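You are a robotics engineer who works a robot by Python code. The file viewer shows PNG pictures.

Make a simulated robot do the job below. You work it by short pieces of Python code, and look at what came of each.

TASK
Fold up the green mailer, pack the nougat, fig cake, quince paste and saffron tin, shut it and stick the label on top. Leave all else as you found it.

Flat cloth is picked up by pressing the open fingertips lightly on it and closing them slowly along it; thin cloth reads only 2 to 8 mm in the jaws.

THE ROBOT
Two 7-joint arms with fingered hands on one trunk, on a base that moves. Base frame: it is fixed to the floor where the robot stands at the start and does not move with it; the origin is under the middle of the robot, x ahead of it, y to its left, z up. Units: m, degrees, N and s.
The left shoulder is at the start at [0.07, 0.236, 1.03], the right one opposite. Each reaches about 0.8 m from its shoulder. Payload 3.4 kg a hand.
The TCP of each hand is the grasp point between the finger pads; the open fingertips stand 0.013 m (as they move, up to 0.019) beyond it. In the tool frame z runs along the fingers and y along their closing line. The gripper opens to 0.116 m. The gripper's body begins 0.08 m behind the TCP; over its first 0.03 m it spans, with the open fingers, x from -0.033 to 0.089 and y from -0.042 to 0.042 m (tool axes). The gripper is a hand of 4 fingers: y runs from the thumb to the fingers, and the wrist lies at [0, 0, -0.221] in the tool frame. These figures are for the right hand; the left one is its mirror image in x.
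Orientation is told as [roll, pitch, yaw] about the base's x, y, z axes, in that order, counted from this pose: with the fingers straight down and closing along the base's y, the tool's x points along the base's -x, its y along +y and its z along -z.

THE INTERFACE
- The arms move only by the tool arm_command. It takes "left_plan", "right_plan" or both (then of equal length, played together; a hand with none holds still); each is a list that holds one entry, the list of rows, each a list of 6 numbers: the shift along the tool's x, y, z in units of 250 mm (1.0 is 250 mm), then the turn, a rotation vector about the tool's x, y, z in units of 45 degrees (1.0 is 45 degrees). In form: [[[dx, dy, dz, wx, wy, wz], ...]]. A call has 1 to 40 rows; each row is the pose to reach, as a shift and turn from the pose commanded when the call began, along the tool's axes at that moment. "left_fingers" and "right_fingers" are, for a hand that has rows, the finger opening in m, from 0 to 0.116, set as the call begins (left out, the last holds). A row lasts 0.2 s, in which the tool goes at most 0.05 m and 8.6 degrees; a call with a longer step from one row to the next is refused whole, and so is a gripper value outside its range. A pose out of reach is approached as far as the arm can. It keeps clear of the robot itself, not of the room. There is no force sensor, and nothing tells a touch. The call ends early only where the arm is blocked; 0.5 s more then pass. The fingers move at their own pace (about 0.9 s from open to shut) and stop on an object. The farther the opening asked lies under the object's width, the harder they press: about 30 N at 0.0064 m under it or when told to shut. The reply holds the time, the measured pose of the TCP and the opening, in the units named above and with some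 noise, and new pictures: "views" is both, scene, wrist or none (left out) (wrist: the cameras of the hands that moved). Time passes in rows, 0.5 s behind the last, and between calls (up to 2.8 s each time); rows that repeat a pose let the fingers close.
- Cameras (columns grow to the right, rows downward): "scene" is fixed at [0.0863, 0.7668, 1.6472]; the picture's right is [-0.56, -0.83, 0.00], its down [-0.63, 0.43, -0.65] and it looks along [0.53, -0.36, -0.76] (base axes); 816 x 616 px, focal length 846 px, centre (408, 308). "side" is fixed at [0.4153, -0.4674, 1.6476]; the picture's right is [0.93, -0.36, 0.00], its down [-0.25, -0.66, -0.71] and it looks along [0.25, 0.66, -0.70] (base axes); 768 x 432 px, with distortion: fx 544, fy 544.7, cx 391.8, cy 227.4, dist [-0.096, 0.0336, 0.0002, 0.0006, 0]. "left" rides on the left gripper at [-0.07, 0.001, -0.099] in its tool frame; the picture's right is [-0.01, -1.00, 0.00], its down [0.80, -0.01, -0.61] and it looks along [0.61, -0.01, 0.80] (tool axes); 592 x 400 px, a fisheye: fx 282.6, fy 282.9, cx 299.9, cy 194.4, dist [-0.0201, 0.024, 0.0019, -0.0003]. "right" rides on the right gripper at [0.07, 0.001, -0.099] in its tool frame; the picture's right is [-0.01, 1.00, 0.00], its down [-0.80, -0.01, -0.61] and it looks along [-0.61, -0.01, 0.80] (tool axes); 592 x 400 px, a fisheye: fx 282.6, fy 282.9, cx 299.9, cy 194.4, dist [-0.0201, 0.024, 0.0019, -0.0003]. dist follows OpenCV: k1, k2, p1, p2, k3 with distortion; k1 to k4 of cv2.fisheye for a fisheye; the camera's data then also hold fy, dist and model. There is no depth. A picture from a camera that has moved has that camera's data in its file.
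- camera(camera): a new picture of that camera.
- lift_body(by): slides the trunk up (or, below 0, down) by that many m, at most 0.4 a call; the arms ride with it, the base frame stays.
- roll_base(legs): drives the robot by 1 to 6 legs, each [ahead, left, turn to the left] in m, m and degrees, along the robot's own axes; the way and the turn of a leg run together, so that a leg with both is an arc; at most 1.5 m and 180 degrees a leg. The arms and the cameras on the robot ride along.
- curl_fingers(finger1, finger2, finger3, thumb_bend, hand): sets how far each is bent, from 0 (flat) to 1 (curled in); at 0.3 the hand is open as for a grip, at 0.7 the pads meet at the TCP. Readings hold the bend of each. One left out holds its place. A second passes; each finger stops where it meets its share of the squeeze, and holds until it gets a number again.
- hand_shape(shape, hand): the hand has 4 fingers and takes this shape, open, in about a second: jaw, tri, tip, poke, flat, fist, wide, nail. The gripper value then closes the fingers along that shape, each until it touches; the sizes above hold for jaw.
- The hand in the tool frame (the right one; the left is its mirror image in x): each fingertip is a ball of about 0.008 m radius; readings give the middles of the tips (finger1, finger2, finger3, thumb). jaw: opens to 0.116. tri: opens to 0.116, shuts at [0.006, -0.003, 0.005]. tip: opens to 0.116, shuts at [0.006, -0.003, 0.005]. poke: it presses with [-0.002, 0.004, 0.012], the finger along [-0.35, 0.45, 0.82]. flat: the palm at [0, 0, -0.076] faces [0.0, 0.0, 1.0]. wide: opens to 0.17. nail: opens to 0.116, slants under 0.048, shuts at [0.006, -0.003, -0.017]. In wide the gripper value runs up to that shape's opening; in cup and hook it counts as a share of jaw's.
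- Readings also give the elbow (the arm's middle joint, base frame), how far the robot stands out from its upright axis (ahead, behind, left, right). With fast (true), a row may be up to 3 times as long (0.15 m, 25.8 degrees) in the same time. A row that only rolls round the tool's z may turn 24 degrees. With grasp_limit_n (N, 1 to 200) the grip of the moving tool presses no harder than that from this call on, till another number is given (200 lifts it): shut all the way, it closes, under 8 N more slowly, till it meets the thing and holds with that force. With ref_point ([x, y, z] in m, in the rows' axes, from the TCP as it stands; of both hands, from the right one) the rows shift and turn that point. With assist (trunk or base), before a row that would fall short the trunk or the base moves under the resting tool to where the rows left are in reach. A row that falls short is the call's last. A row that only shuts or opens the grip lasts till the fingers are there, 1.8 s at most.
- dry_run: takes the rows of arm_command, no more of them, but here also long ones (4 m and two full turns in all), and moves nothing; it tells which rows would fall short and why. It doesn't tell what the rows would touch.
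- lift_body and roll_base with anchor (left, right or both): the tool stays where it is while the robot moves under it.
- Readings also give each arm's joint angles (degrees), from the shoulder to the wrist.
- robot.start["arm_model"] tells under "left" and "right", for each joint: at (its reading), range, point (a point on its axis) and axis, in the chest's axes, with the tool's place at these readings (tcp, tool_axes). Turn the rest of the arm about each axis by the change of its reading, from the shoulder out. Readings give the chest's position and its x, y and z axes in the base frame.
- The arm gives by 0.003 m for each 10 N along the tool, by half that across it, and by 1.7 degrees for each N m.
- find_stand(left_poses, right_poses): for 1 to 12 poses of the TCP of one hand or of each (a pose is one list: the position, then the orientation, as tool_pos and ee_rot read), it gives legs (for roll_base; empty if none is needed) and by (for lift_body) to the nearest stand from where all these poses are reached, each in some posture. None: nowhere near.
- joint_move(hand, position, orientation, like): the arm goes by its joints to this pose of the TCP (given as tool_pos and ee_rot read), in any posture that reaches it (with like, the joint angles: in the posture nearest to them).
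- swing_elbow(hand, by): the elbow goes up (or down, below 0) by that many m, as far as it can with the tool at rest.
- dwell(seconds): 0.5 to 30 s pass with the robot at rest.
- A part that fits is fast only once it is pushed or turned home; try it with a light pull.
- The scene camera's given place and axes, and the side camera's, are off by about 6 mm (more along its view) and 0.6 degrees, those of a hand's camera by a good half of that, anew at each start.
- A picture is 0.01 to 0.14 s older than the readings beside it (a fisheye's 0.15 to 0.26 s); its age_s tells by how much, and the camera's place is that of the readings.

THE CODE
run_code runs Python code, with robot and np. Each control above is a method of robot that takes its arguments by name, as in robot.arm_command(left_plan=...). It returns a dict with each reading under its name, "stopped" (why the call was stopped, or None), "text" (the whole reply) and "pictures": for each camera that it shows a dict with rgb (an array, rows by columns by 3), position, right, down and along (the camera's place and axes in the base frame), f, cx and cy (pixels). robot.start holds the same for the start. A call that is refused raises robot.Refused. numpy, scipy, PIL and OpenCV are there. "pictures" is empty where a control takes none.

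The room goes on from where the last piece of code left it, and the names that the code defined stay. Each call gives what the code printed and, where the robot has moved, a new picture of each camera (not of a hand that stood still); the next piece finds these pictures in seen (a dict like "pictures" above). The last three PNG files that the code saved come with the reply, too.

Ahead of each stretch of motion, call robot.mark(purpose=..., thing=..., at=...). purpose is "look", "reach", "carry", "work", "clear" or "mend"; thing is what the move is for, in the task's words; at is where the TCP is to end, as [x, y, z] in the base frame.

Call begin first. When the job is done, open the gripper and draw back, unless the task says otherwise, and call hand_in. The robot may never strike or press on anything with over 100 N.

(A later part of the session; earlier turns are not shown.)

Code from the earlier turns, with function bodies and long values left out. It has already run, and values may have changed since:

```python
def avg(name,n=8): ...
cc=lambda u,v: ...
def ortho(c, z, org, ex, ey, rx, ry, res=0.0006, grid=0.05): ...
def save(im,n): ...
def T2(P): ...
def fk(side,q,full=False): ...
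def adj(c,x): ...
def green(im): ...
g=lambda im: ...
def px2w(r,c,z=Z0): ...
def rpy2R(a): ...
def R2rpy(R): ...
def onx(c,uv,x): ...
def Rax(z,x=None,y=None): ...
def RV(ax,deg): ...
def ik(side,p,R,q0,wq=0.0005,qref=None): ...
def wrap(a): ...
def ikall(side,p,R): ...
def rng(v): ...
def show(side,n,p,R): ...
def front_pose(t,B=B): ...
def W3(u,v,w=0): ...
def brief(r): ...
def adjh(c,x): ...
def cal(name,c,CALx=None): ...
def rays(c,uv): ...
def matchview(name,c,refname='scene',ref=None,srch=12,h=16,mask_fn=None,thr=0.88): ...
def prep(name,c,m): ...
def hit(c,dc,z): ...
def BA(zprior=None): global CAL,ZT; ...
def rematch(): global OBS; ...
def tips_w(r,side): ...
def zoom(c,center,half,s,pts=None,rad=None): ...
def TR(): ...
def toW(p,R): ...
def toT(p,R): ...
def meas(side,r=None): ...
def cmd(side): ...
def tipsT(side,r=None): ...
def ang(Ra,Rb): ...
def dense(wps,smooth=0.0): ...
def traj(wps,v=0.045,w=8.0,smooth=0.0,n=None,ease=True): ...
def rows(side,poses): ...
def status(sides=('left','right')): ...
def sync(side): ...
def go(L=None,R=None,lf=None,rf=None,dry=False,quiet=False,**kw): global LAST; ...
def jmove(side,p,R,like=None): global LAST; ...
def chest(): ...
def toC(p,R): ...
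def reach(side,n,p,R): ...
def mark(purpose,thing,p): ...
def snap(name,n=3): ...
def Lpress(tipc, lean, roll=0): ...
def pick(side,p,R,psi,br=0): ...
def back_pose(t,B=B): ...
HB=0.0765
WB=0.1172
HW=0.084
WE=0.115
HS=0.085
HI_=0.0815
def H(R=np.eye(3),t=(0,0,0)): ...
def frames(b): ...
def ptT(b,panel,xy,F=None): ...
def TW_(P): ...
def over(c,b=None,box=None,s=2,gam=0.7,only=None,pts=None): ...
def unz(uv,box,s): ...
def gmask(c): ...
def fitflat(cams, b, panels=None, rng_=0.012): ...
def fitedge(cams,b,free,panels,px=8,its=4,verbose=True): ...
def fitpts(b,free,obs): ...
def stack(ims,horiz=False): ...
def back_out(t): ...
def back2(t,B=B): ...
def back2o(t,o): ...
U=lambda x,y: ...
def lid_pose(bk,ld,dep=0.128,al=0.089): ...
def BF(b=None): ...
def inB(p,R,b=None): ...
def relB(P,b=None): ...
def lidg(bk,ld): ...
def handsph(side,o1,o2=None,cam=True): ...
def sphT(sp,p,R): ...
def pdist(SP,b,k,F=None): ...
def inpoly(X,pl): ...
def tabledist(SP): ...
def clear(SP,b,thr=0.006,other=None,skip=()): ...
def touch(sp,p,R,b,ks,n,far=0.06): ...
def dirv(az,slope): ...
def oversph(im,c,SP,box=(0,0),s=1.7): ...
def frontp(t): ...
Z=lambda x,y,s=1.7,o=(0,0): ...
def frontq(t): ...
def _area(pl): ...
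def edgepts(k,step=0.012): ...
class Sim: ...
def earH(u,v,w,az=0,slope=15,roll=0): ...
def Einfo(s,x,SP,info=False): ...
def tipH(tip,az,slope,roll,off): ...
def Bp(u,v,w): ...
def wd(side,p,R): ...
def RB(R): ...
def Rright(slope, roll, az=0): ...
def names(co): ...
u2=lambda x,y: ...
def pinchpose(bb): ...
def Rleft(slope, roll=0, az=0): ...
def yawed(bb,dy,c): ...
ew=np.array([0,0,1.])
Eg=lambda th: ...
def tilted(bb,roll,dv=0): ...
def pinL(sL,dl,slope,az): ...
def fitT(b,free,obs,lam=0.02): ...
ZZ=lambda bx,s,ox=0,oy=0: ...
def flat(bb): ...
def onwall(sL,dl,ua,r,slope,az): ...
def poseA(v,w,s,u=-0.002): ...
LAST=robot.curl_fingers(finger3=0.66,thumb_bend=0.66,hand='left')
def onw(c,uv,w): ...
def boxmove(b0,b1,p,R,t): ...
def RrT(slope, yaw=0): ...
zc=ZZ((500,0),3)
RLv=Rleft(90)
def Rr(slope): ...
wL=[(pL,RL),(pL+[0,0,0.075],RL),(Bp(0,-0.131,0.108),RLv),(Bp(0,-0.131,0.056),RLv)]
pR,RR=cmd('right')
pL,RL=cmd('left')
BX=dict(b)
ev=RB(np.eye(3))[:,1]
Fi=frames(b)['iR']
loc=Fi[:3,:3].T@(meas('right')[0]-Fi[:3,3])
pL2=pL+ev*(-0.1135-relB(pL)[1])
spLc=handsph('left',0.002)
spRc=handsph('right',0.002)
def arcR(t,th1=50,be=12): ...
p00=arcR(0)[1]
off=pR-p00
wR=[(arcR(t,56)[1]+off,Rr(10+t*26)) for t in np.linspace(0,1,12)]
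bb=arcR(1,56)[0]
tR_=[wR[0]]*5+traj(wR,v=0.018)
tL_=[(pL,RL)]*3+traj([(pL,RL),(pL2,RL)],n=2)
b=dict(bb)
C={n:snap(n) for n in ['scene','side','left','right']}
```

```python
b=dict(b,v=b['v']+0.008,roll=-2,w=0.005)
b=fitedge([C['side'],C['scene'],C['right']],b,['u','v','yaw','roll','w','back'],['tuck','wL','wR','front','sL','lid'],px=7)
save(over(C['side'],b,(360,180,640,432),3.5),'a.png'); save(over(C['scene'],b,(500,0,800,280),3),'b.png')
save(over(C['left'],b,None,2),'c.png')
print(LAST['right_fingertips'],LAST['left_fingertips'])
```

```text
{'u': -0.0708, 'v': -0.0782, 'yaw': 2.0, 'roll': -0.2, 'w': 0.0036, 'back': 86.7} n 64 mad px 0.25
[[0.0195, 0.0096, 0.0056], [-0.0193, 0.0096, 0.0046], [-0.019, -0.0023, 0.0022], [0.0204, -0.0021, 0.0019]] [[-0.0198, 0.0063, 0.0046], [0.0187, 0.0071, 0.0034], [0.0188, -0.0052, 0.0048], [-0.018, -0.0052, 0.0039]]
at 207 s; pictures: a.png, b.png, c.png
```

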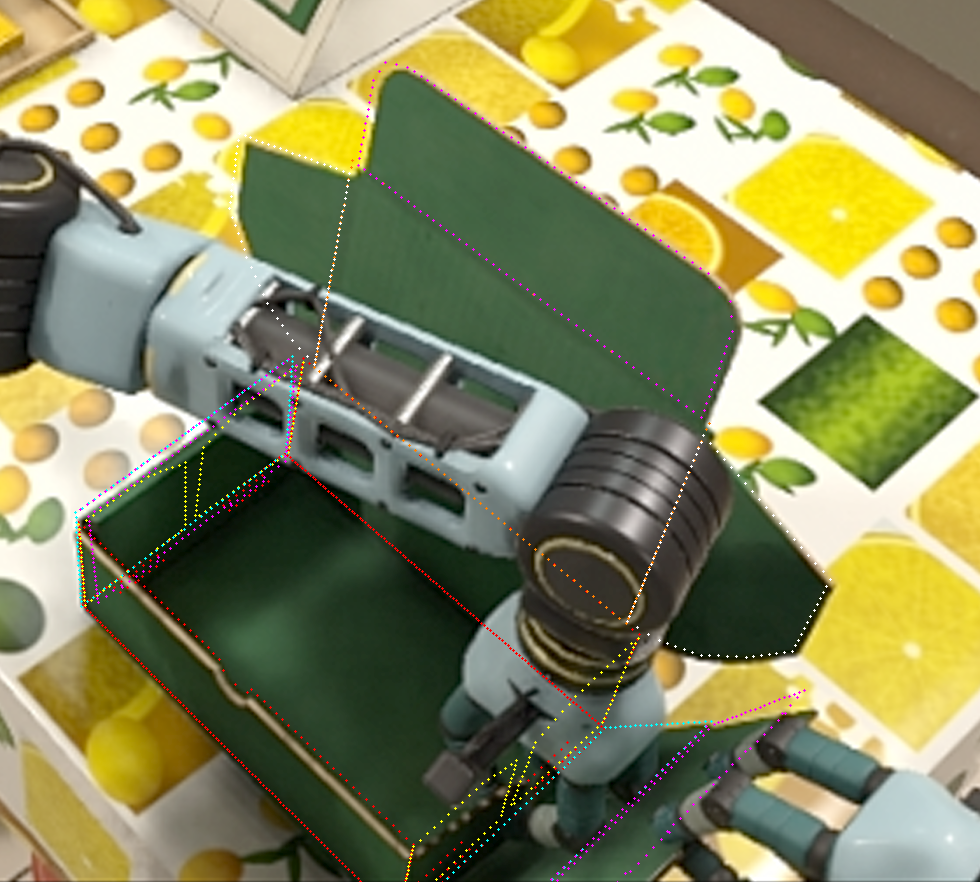

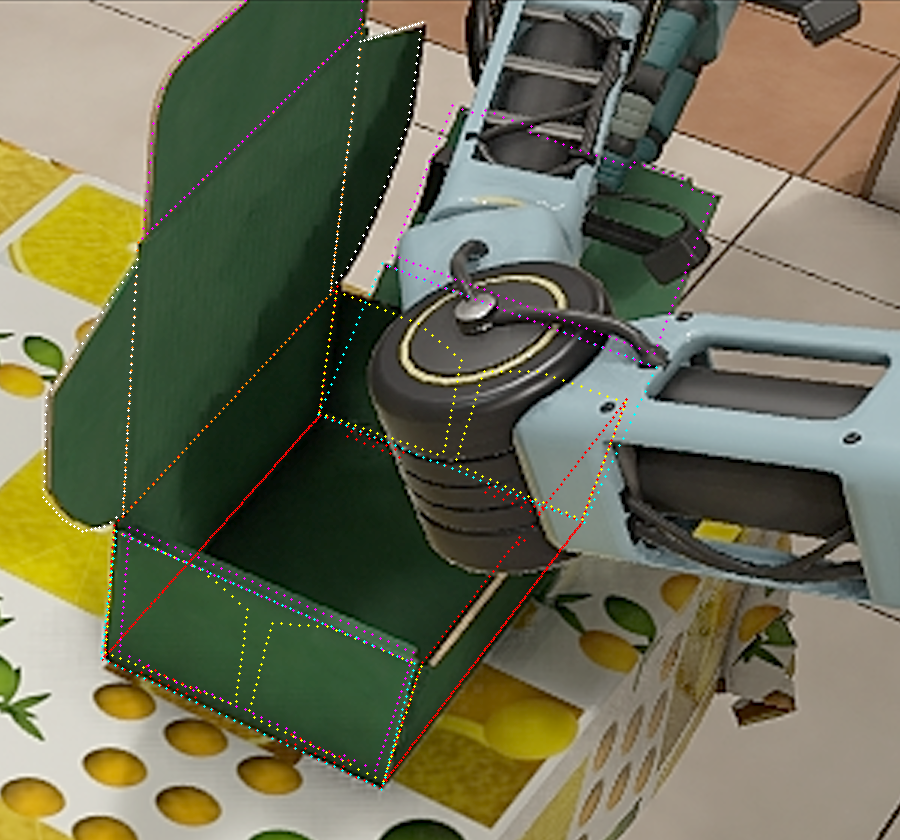

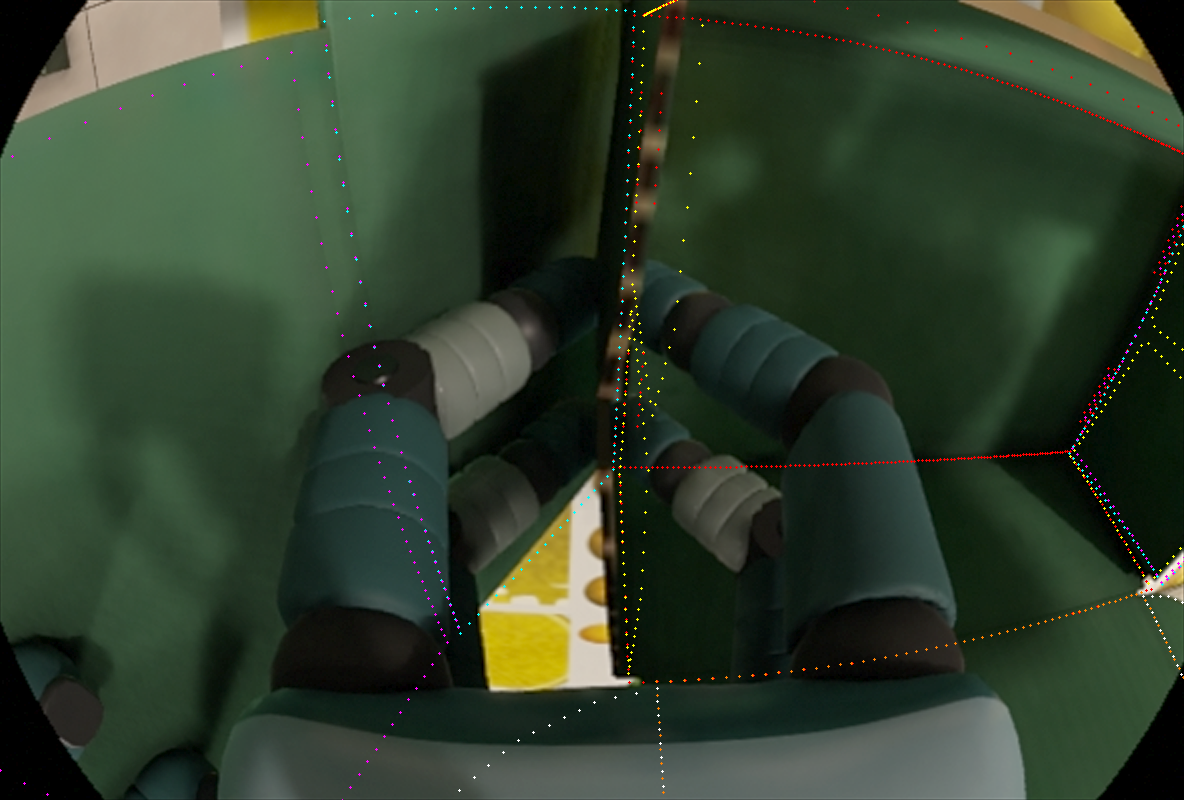

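```python
b.update(u=-0.0725,v=-0.0825,yaw=2.6,roll=0,w=0.001,back=87.5,sR=58,tR=3,iR=3,efR=88,ebR=88)
b=fitT(b,['u','v','yaw','sR','iR'],[(C['left'],'base',(HB,-WB),u2(603,462)),(C['left'],'sR',(-0.0775,-HS),u2(324,26)),(C['left'],'base',(HB,WB),u2(1068,446)),(C['side'],'iR',(0.0705,-HI_),ZZ((360,180),3.5)(815,712)),(C['scene'],'iR',(-0.0705,-HI_),zc(716,197)),(C['scene'],'base',(-HB,WB),zc(383,786)),(C['scene'],'base',(HB,WB),zc(108,660))])
BX=dict(b); eu=RB(np.eye(3))[:,0]; ev=RB(np.eye(3))[:,1]
print(relB(meas('left')[0]),relB(meas('right')[0]))
OP=0.056
def lowpose(v,w,s,op=OP):
    a=op/2+0.008; sr=np.radians(s); z=np.array([0,np.cos(sr),-np.sin(sr)]); yU=np.array([0,np.sin(sr),np.cos(sr)])
    return Bp(*(np.array([0,v,w])+a*yU-0.005*z)),Rr(s)
def onw_(th,r,s): 
    t=np.radians(th); return lowpose(-WB-r*np.cos(t)-0.009*np.sin(t),0.001+r*np.sin(t)-0.009*np.cos(t),s)
pA=onw_(43,0.146,36); print(relB(pA[0]),relB(cmd('right')[0]))
wps=[pA,onw_(57,0.146,30),onw_(72,0.144,20),onw_(86,0.14,8),lowpose(-0.114,0.13,0),lowpose(-0.127,0.09,0),lowpose(-0.1275,0.064,14),lowpose(-0.1275,0.06,45),lowpose(-0.1275,0.054,70),lowpose(-0.1275,0.044,90)]
spR=handsph('right',OP)
S=Sim(dict(b,sR=43),['sR','tR','iR'],rest={'sR':33.6,'tR':0,'iR':0},mx={'sR':58},lim={'sR':91,'tR':100,'iR':100},floor=['iR'])
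pLp=Bp(0,0.04,0.013); RLp=Rleft(82)
print('L',clear(sphT(handsph('left',0.016),pLp,RLp),b,0.02),wd('left',pLp,RLp))
import time; t0=time.time()
S.run(spR,wps,every=6,other=sphT(handsph('left',0.016),pLp,RLp)); print(time.time()-t0)
```

```text
{'u': -0.0712, 'v': -0.0817, 'yaw': 2.4, 'sR': 59.2, 'iR': 0.6} res [ 1.   0.2 -0.1 -0.3 -1.3  0.2  1.5 -0.7  0.  -0.7  0.7  0.4 -0.3 -0.1]
[-0.0003 -0.1188  0.0543] [-0.0004 -0.2018  0.1419]
[-0.     -0.213   0.1261] [ 0.0001 -0.1988  0.1387]
L {'base': (-3.7, 32), 'front': (17.2, 95), 'efL': (16.2, 56), 'ebL': (16.2, 40), 'sL': (19.5, 40), 'iL': (13.5, 40), 'table': (-1.7, 32)} 0.4056456918530711
0 [   0 -211  128] {'sR': 43, 'tR': 2, 'iR': 2} {'iR': (48, 0.5, [19, -54]), 'gap_iR': 112.0} 
6 [   0 -199  142] {'sR': 49, 'tR': 3, 'iR': 3} {'iR': (32, 0.8, [-19, -54]), 'gap_iR': 125.0} 
12 [   0 -187  155] {'sR': 56, 'tR': 4, 'iR': 4} {'iR': (32, 1.1, [-19, -54]), 'gap_iR': 137.0} 
18 [   0 -172  164] {'sR': 64, 'tR': 4, 'iR': 4} {'iR': (32, 1.3, [-19, -52]), 'gap_iR': 147.0} 
24 [   0 -156  172] {'sR': 72, 'tR': 4, 'iR': 4} {'iR': (32, 1.3, [-19, -51]), 'gap_iR': 155.0} 
30 [   0 -139  176] {'sR': 82, 'tR': 4, 'iR': 4} {'iR': (32, 1.3, [-19, -48]), 'gap_iR': 159.0} 
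36 [   0 -123  168] {'sR': 90, 'tR': 5, 'iR': 4} {'iR': (32, 1.8, [-19, -39]), 'gap_iR': 159.0} 
42 [   0 -123  153] {'sR': 92, 'tR': 5, 'iR': 4} {'iR': (32, 2.7, [-19, -24]), 'gap_iR': 159.0} 
48 [   0 -129  136] {'sR': 91, 'tR': 2, 'iR': 1} {'iR': (32, 1.8, [-19, -8]), 'gap_iR': 160.0} 
54 [   0 -130  120] {'sR': 89, 'tR': 2, 'iR': 2} {'sR': (32, 0.9, [-19, -82]), 'iR': (0, 0.6, [-19, -63]), 'gap_iR': 160.0} 
60 [   0 -125  103] {'sR': 91, 'tR': 7, 'iR': 6} {'iR': (0, 2.1, [-19, -44]), 'gap_iR': 158.0} {'efR': (1.4, 32), 'ebR': (1.3, 48)}
66 [   0 -119   97] {'sR': 92, 'tR': 17, 'iR': 9} {'iR': (0, 3.7, [-19, -38]), 'gap_iR': 151.0} {'efR': (1.7, 32), 'ebR': (1.7, 48)}
72 [   0 -114   94] {'sR': 92, 'tR': 33, 'iR': 9} {'iR': (0, 3.8, [-19, -36]), 'gap_iR': 139.0} {'efR': (1.9, 32), 'ebR': (1.9, 48)}
78 [   0 -109   91] {'sR': 92, 'tR': 49, 'iR': 9} {'iR': (0, 3.7, [-19, -37]), 'gap_iR': 123.0} {'efR': (1.7, 32), 'ebR': (1.7, 48)}
84 [   0 -104   87] {'sR': 91, 'tR': 65, 'iR': 9} {'iR': (0, 3.5, [-19, -39]), 'gap_iR': 105.0} {'efR': (1.7, 32), 'ebR': (1.7, 48)}
90 [   0 -101   80] {'sR': 91, 'tR': 80, 'iR': 9} {'iR': (0, 3.3, [-19, -42]), 'gap_iR': 85.0} {'efR': (2.1, 32), 'ebR': (2.1, 48)}
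96 [  0 -97  74] {'sR': 88, 'tR': 95, 'iR': 9} {'sR': (32, 0.8, [-19, -54]), 'iR': (16, 2.8, [19, -51]), 'gap_iR': 70.0} {'efR': (1.8, 32), 'ebR': (1.8, 48)}
102 [  0 -94  65] {'sR': 88, 'tR': 100, 'iR': 16} {'sR': (32, 1.5, [-19, -51]), 'iR': (0, 2.8, [-19, -57]), 'gap_iR': 55.0} {'efR': (1.8, 32), 'ebR': (1.8, 48)}
108 [  0 -93  56] {'sR': 87, 'tR': 100, 'iR': 28} {'sR': (32, 2.2, [-19, -46]), 'iR': (0, 2.4, [-19, -66]), 'gap_iR': 43.0} {'efR': (1.9, 32), 'ebR': (1.9, 48)}
112 [  0 -91  49] {'sR': 88, 'tR': 100, 'iR': 34} {'sR': (32, 2.5, [-19, -43]), 'iR': (0, 2.3, [-19, -71]), 'gap_iR': 36.0} {'efR': (1.4, 32), 'ebR': (1.4, 48)}
17.35435390472412
at 207 s; pictures: none, as the robot has not moved
```

```python
pL,RL=cmd('left'); pR,RR=cmd('right'); RLv=Rleft(90)
pLp=Bp(0,0.04,0.0115)
wL=[(pL,RL),(Bp(0,-0.117,0.098),RLv),(Bp(0,-0.07,0.098),RLv),(Bp(0,0.04,0.04),RLv),(Bp(0,0.04,0.02),RLv)]
tL_=[(pL,RL)]*2+traj(wL,smooth=0.008,v=0.032)+[(Bp(0,0.04,0.015),RLv),(pLp,RLv)]
tR_=traj([(pR,RR),pA],n=2)
spL=handsph('left',0.02); bb=dict(b,sR=44,tR=2,iR=2)
for p,R in tL_: print(relB(p).round(3),clear(sphT(spL,p,R),bb,0.006,sphT(spR,*pA)))
mark('reach','green mailer base',pLp)
go(L=tL_,R=tR_,lf=0.02,rf=OP)
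b=bb
C={n:snap(n) for n in ['scene','side','left','right']}
save(over(C['right'],b,None,2),'b.png'); save(over(C['left'],b,None,2),'c.png'); print(LAST['right_fingertips'],LAST['left_fingertips'])
```

```text
[-0.001 -0.12   0.056] {'efR': (5.7, 48)}
[-0.001 -0.12   0.056] {'efR': (5.7, 48)}
[-0.001 -0.119  0.07 ] {}
[-0.    -0.112  0.096] {}
[ 0.    -0.084  0.098] {}
[-0.    -0.057  0.091] {}
[-0.    -0.032  0.078] {}
[-0.    -0.007  0.065] {}
[0.    0.018 0.052] {}
[0.    0.039 0.034] {}
[0.   0.04 0.02] {'base': (5.4, 32)}
[0.    0.04  0.015] {'base': (0.4, 32), 'table': (2.4, 32)}
[0.    0.04  0.012] {'base': (-3.1, 32), 'table': (-1.1, 32)}
L at [-0.072  -0.0438  0.017 ] err mm [ 0.9 -2.1  5.5] deg [ 0.1 -0.2  0.1] w 0.0197 q [58, 30, -77, 100, 62, -90, -20]
R at [-0.0631 -0.2943  0.1276] err mm [-0.9  0.2  1.5] deg [-0.1 -0.3  0.1] w 0.0561 q [33, 61, -41, 100, 117, -70, -75]
[[0.0189, 0.0358, 0.0053], [-0.019, 0.0363, 0.0049], [-0.0195, -0.0374, 0.005], [0.0194, -0.0361, 0.0034]] [[-0.0198, 0.0172, 0.0038], [0.0191, 0.0171, 0.0044], [0.0181, -0.0177, 0.0054], [-0.0181, -0.0178, 0.0051]]
at 211 s; pictures: scene, right, left, side, b.png, c.png
```

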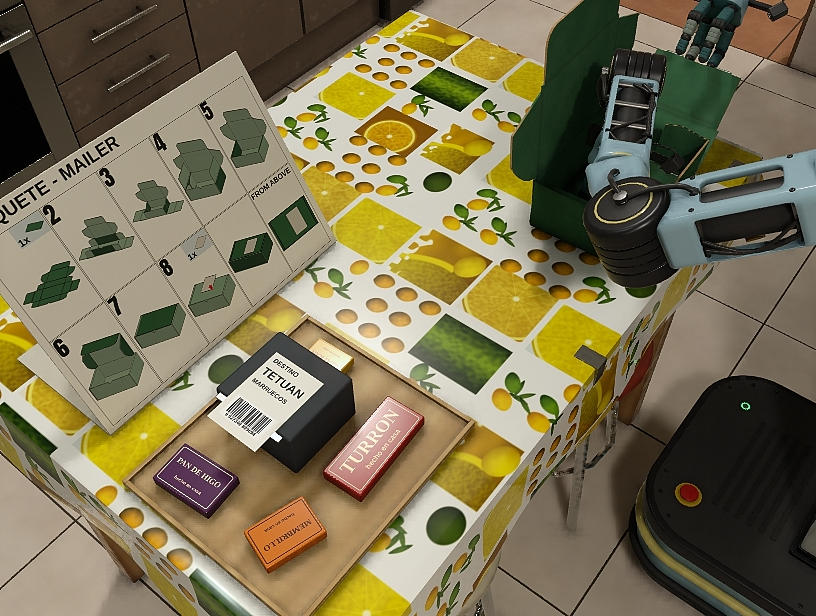

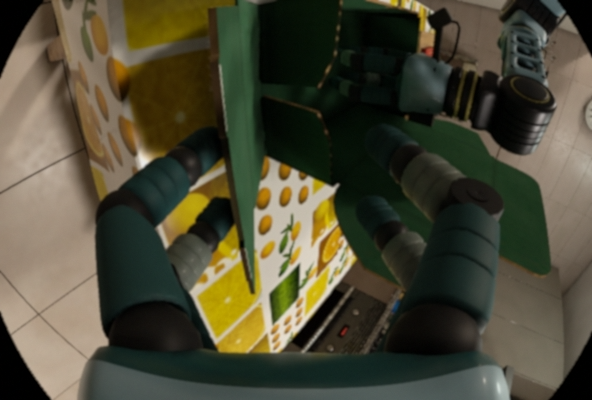

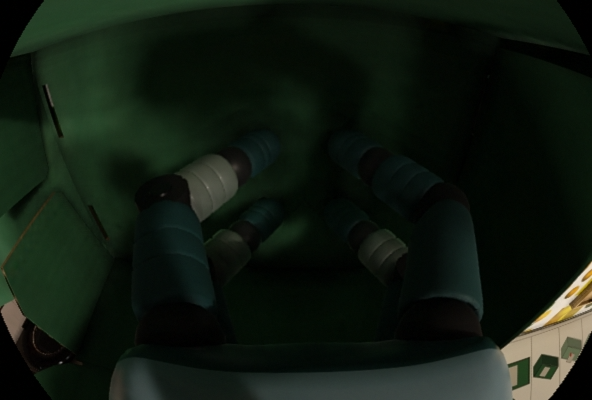

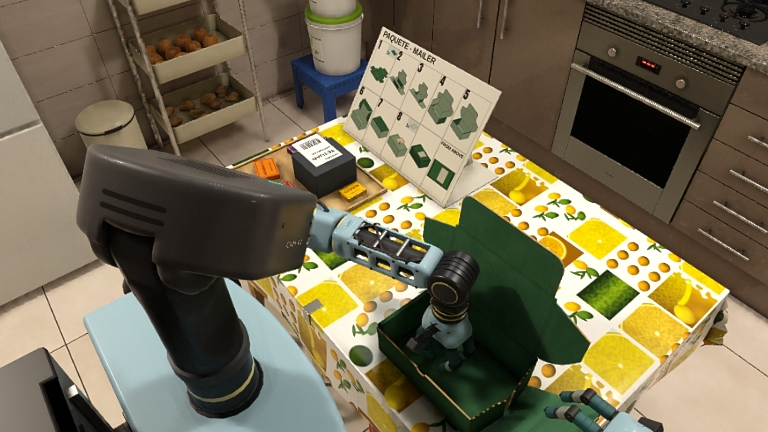

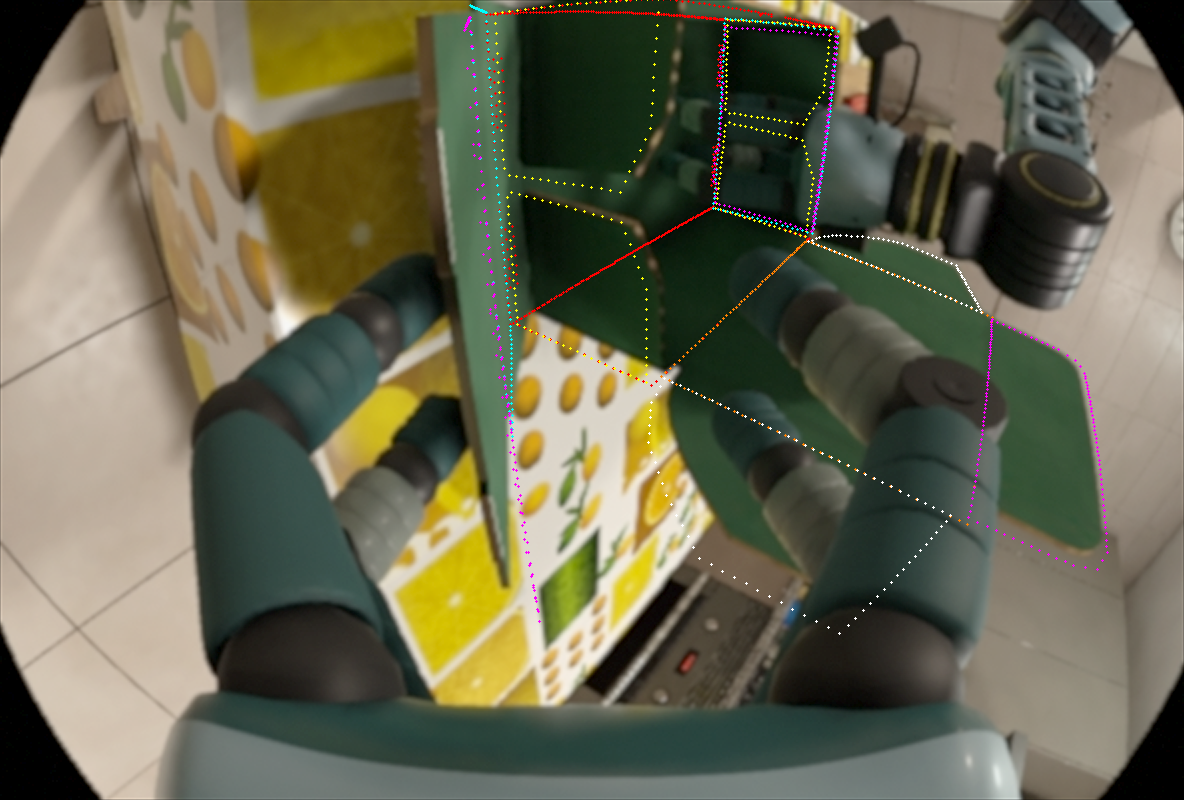

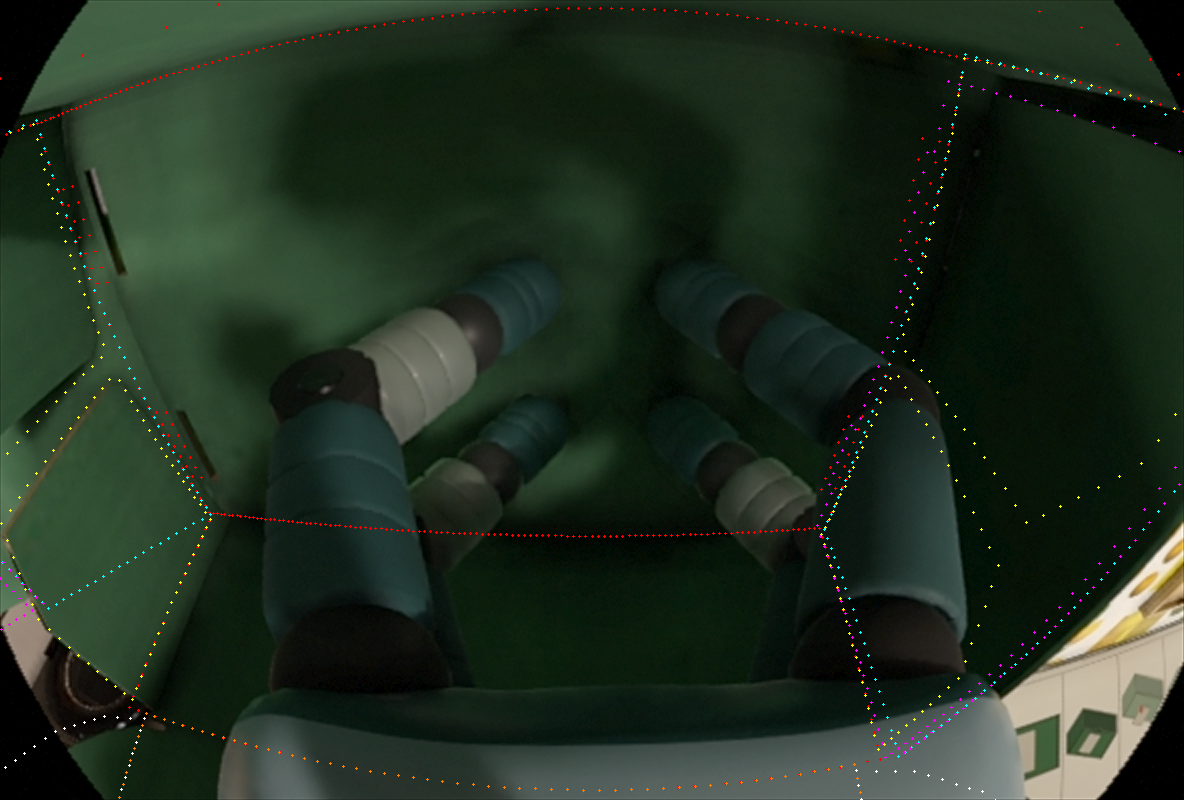

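```python
b=fitT(dict(b,v=b['v']+0.012,sR=38),['u','v','yaw','sR'],[(C['left'],'base',(HB,-WB),u2(229,516)),(C['left'],'base',(-HB,-WB),u2(65,106)),(C['left'],'base',(-0.056,-0.112),u2(91,170)),(C['left'],'base',(-0.025,-0.112),u2(122,273)),(C['left'],'base',(0.056,-0.112),u2(212,476)),(C['right'],'iR',(0.0705,-HI_),u2(507,586)),(C['right'],'iR',(-0.0705,-HI_),u2(428,16)),(C['right'],'back',(HW,-WE),u2(662,365))])
b2=fitedge([C['side'],C['scene'],C['right']],b,['u','v','yaw','back','sR'],['tuck','wL','wR','front','sL','iR'],px=6)
save(over(C['right'],b,None,2),'b.png'); save(over(C['left'],b,None,2),'c.png')
save(over(C['side'],b,(360,180,640,432),3.5),'a.png')
print(clear(sphT(spR,*meas('right')),b,0.01))
```

```text
{'u': -0.0727, 'v': -0.0693, 'yaw': 1.9, 'sR': 38.9} res [ 0.  -2.3 -1.6 -0.3  0.6  1.3  1.5 -0.1  2.8 -0.5  2.1  3.  -0.7 -0.9  1.6  2. ]
{'u': -0.0726, 'v': -0.0672, 'yaw': 1.6, 'back': 86.5, 'sR': 38.4} n 175 mad px 0.26
{'iR': (0.5, 48)}
at 211 s; pictures: b.png, c.png, a.png
```

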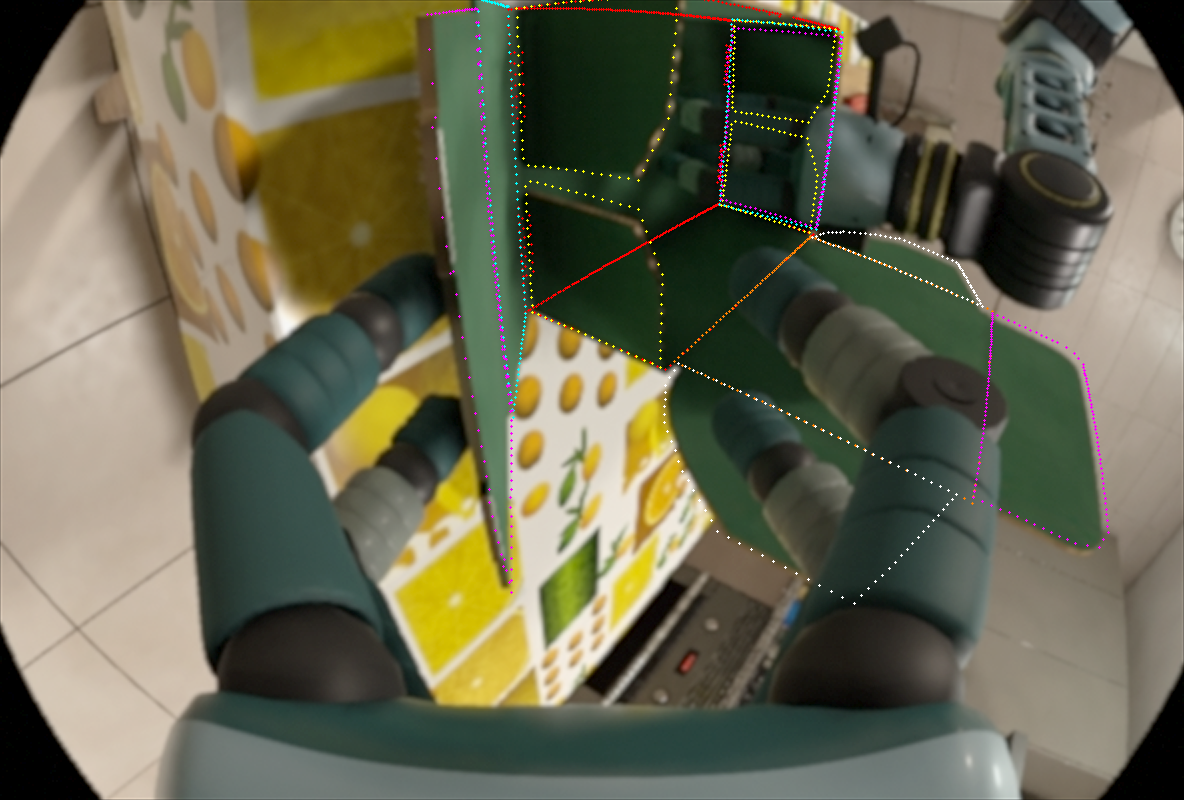

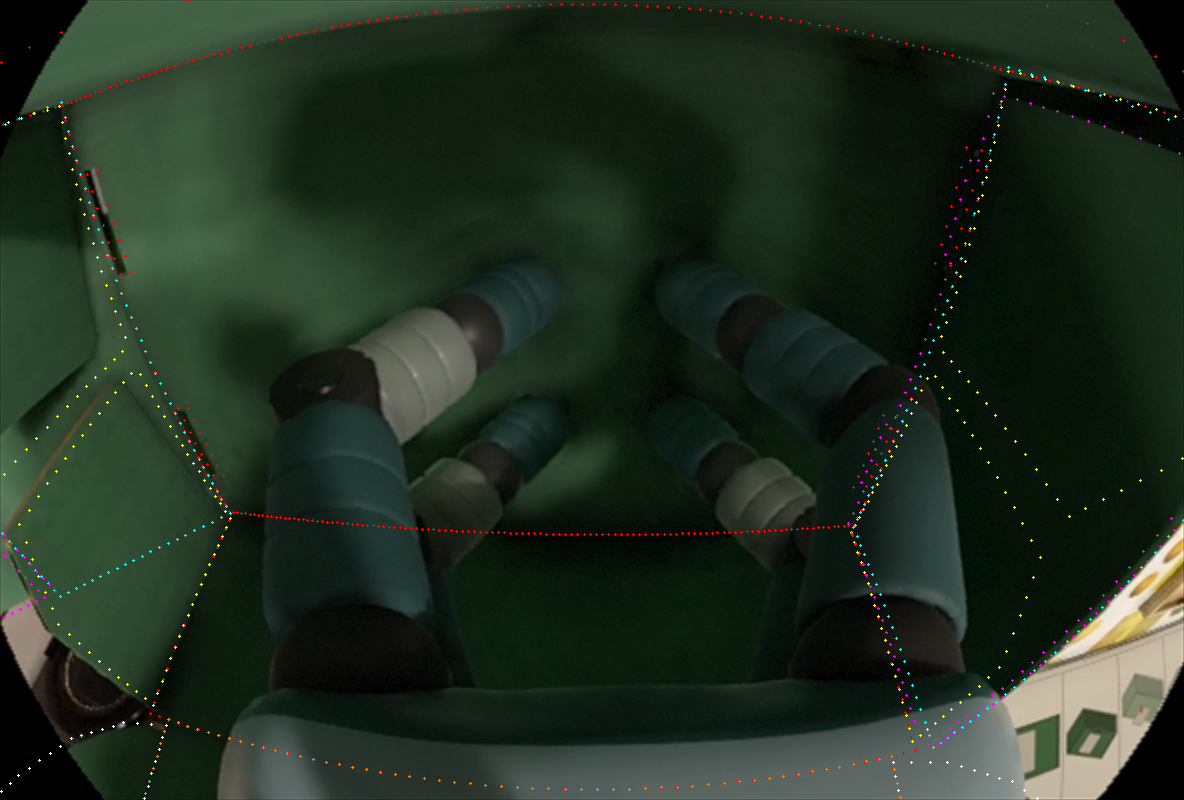

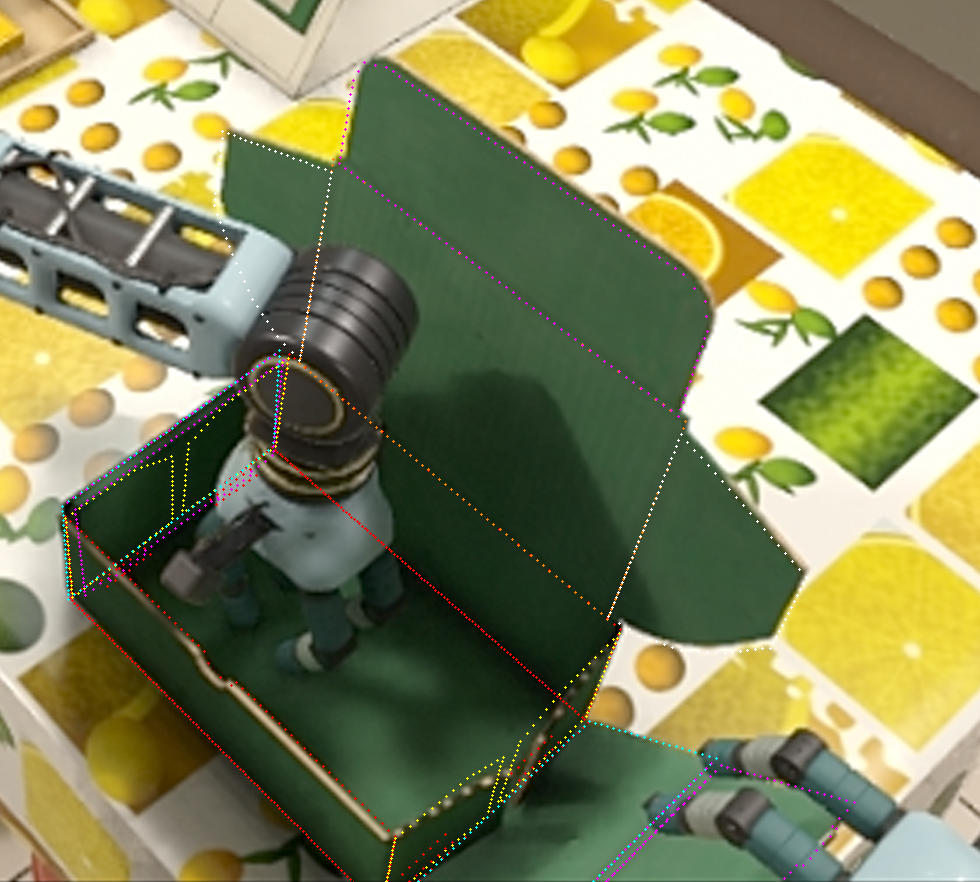

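```python
b.update(v=-0.0685,yaw=1.8,back=86.5,front=86); BX=dict(b); eu=RB(np.eye(3))[:,0]; ev=RB(np.eye(3))[:,1]
pL,RL=meas('left'); print(relB(pL))
spL=handsph('left',0.02)
def tiltL(deg):
    pc,Rc=cmd('left'); piv=pc+0.018*ev-0.005*ew; Q=RV(eu,-deg); return piv+Q@(pc-piv),Q@Rc
for deg in(0,10):
    p,R=tiltL(deg); p=p+[0,0,0.005]; SPL=sphT(spL,p,R)
    print(deg,R[:,2].round(2),[round(pdist(SPL,dict(b,sR=91,tR=min(a,95),iR=max(9,a-95)),'iR')[0].min()*1000) for a in range(60,150,10)],clear(SPL,b,0.02),clear(sphT(spR,*lowpose(-0.1275,0.044,90)),b,0.01,SPL).get('hand'))
```

```text
[0.0015 0.0247 0.017 ]
0 [ 0. -0. -1.] [16, 12, 10, 6, 5, 5, 12, 25, 39] {'base': (1.9, 32), 'table': (3.9, 32)} (7.8, 8, 29)
10 [ 0.01 -0.17 -0.98] [33, 25, 16, 10, 9, 12, 23, 36, 49] {'base': (1.9, 32), 'table': (3.9, 32)} (13.3, 6, 24)
at 211 s; pictures: none, as the robot has not moved
```

```python
pR,RR=cmd('right')
w1=[(pR,RR),onw_(48,0.148,33),onw_(60,0.146,27),onw_(73,0.144,18),onw_(86,0.14,7),lowpose(-0.115,0.132,0)]
tR_=traj(w1,v=0.02,smooth=0.008); tL_=traj([cmd('left'),tiltL(6),tiltL(12)],n=5)
r=robot.dry_run(right_plan=[rows('right',tR_)]); print(r['text'][:200])
mark('work','green mailer right side wall',tR_[-1][0])
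go(L=tL_,R=tR_)
b.update(sR=91,tR=6,iR=6,efR=90,ebR=90)
C={n:snap(n) for n in ['scene','side','left','right']}
save(over(C['right'],b,None,2),'b.png'); save(over(C['left'],b,None,2),'c.png'); print(LAST['right_fingertips'])
```

```text
every row is in reach
right fingertips at the last pose, as now bent (base frame): [[0.726, -0.134, 0.954], [0.762, -0.122, 0.954], [0.762, -0.122, 0.881], [0.727, -0.135, 0.882]]
L at [-0.0701 -0.0392  0.023 ] err mm [2.9 1.1 7.9] deg [ 0.7 -0.2 -0. ] w 0.0193 q [55, 39, -74, 105, 67, -80, -25]
R at [-0.0675 -0.1905  0.1695] err mm [ 1.5 -2.   1.5] deg [-0.2 -0.3 -0. ] w 0.0554 q [21, 43, -35, 95, 137, -64, -91]
[[0.0189, 0.0358, 0.0053], [-0.019, 0.0363, 0.0049], [-0.0191, -0.0348, 0.0048], [0.0194, -0.0361, 0.0034]]
at 213 s; pictures: scene, right, left, side, b.png, c.png
```

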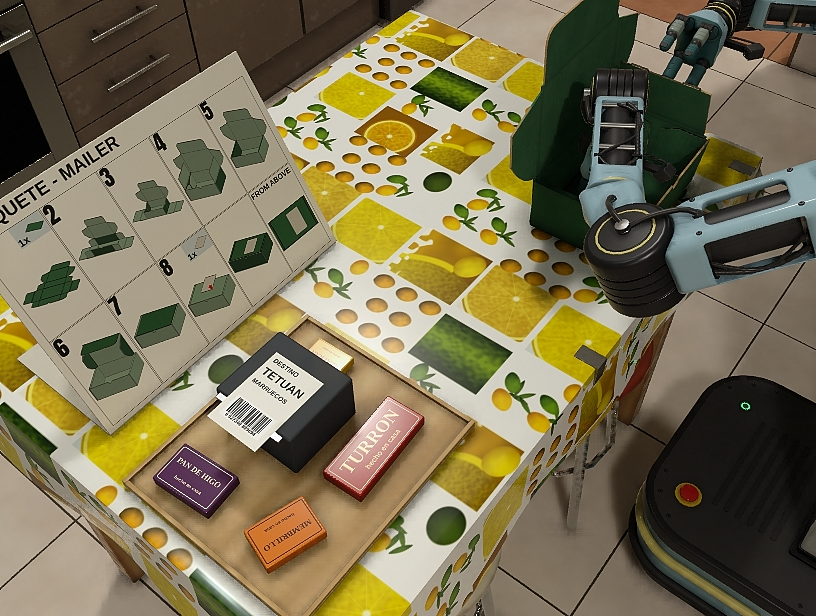

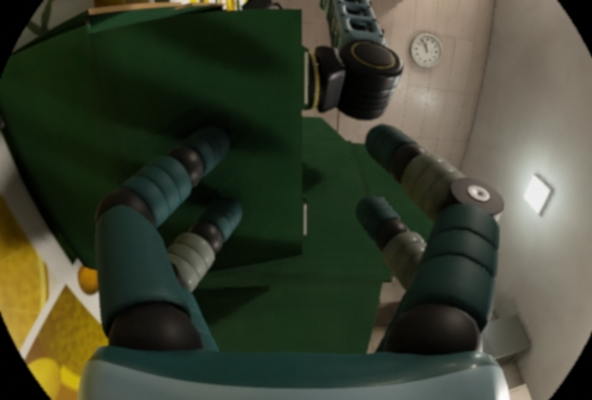

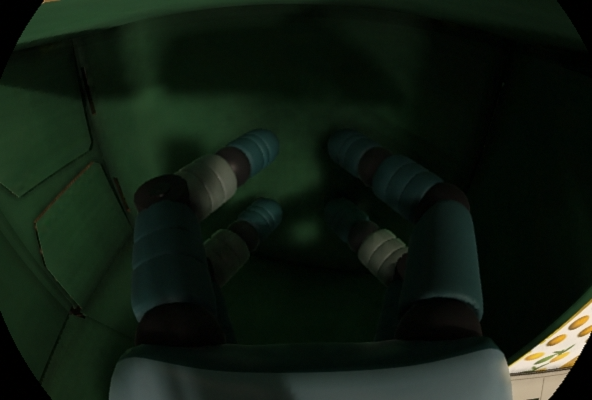

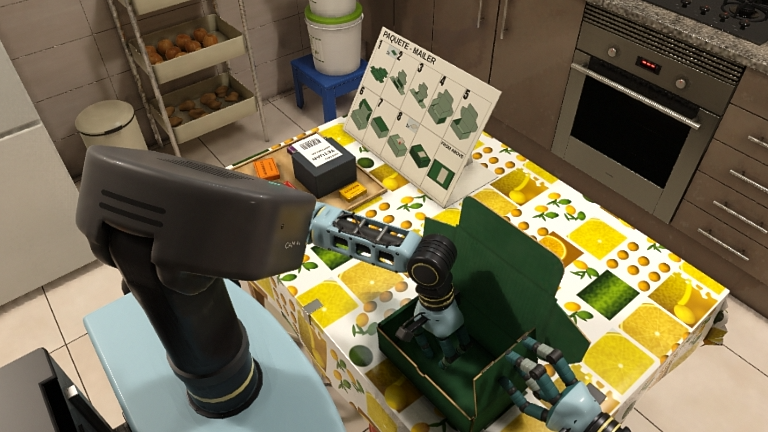

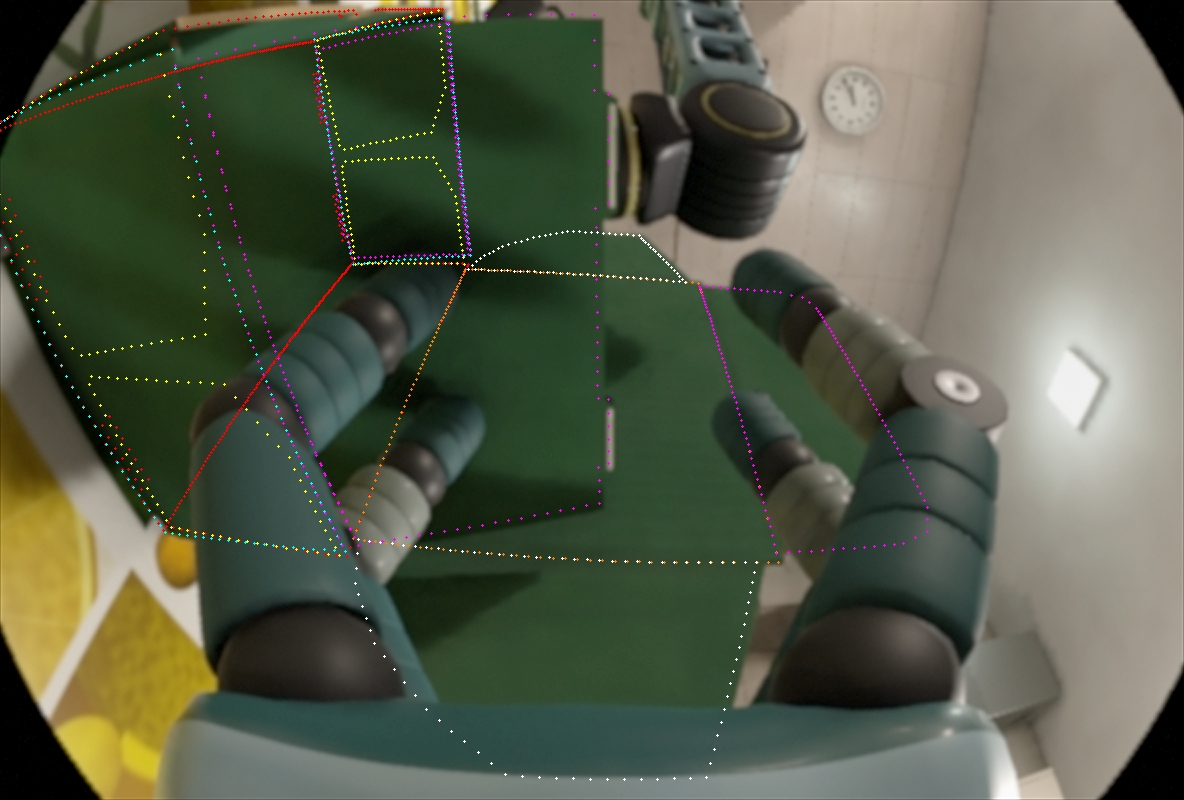

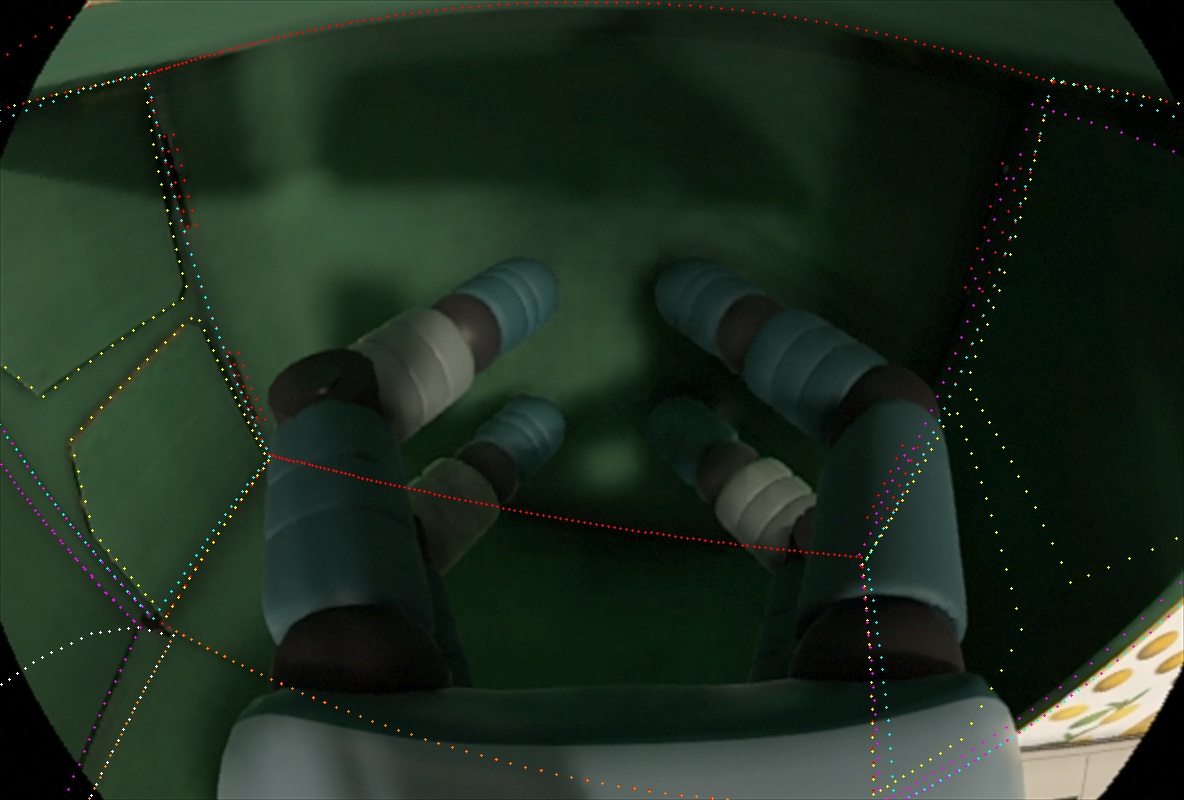

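```python
pR,RR=cmd('right'); pL,RL=cmd('left')
w2=[(pR,RR),lowpose(-0.1255,0.105,-1),lowpose(-0.127,0.085,1),lowpose(-0.1275,0.063,14),lowpose(-0.1275,0.059,45),lowpose(-0.1275,0.053,70),lowpose(-0.1275,0.044,90)]
tR_=traj(w2,v=0.018,w=7,smooth=0.006); print(len(tR_))
r=robot.dry_run(right_plan=[rows('right',tR_)]); print(r['text'][:200])
if 'every row' in r['text']:
    mark('work','green mailer right inner wall',tR_[-1][0])
    go(L=[(pL+[0,0,0.003],RL)],R=tR_)
    b.update(sR=88,tR=100,iR=34)
    C={n:snap(n) for n in ['scene','side','left','right']}
    save(over(C['right'],b,None,2),'b.png'); save(over(C['left'],b,None,2),'c.png'); print(LAST['right_fingertips'])
```

```text
17
every row is in reach
right fingertips at the last pose, as now bent (base frame): [[0.707, -0.079, 0.794], [0.742, -0.066, 0.794], [0.766, -0.133, 0.794], [0.731, -0.146, 0.795]]
L at [-0.0699 -0.0389  0.0228] err mm [3.1 1.4 4.7] deg [ 0.3 -0.   0.1] w 0.0202 q [55, 39, -74, 105, 67, -79, -25]
R at [-0.069  -0.1601  0.0495] err mm [ 0.8 -0.2  0.5] deg [-0.1 -0.2 -0.1] w 0.0565 q [64, 22, -79, 96, 66, -93, -21]
[[0.0192, 0.0369, 0.0048], [-0.019, 0.0363, 0.0049], [-0.0185, -0.0362, 0.0055], [0.0194, -0.0361, 0.0034]]
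at 217 s; pictures: scene, right, side, b.png, c.png
```

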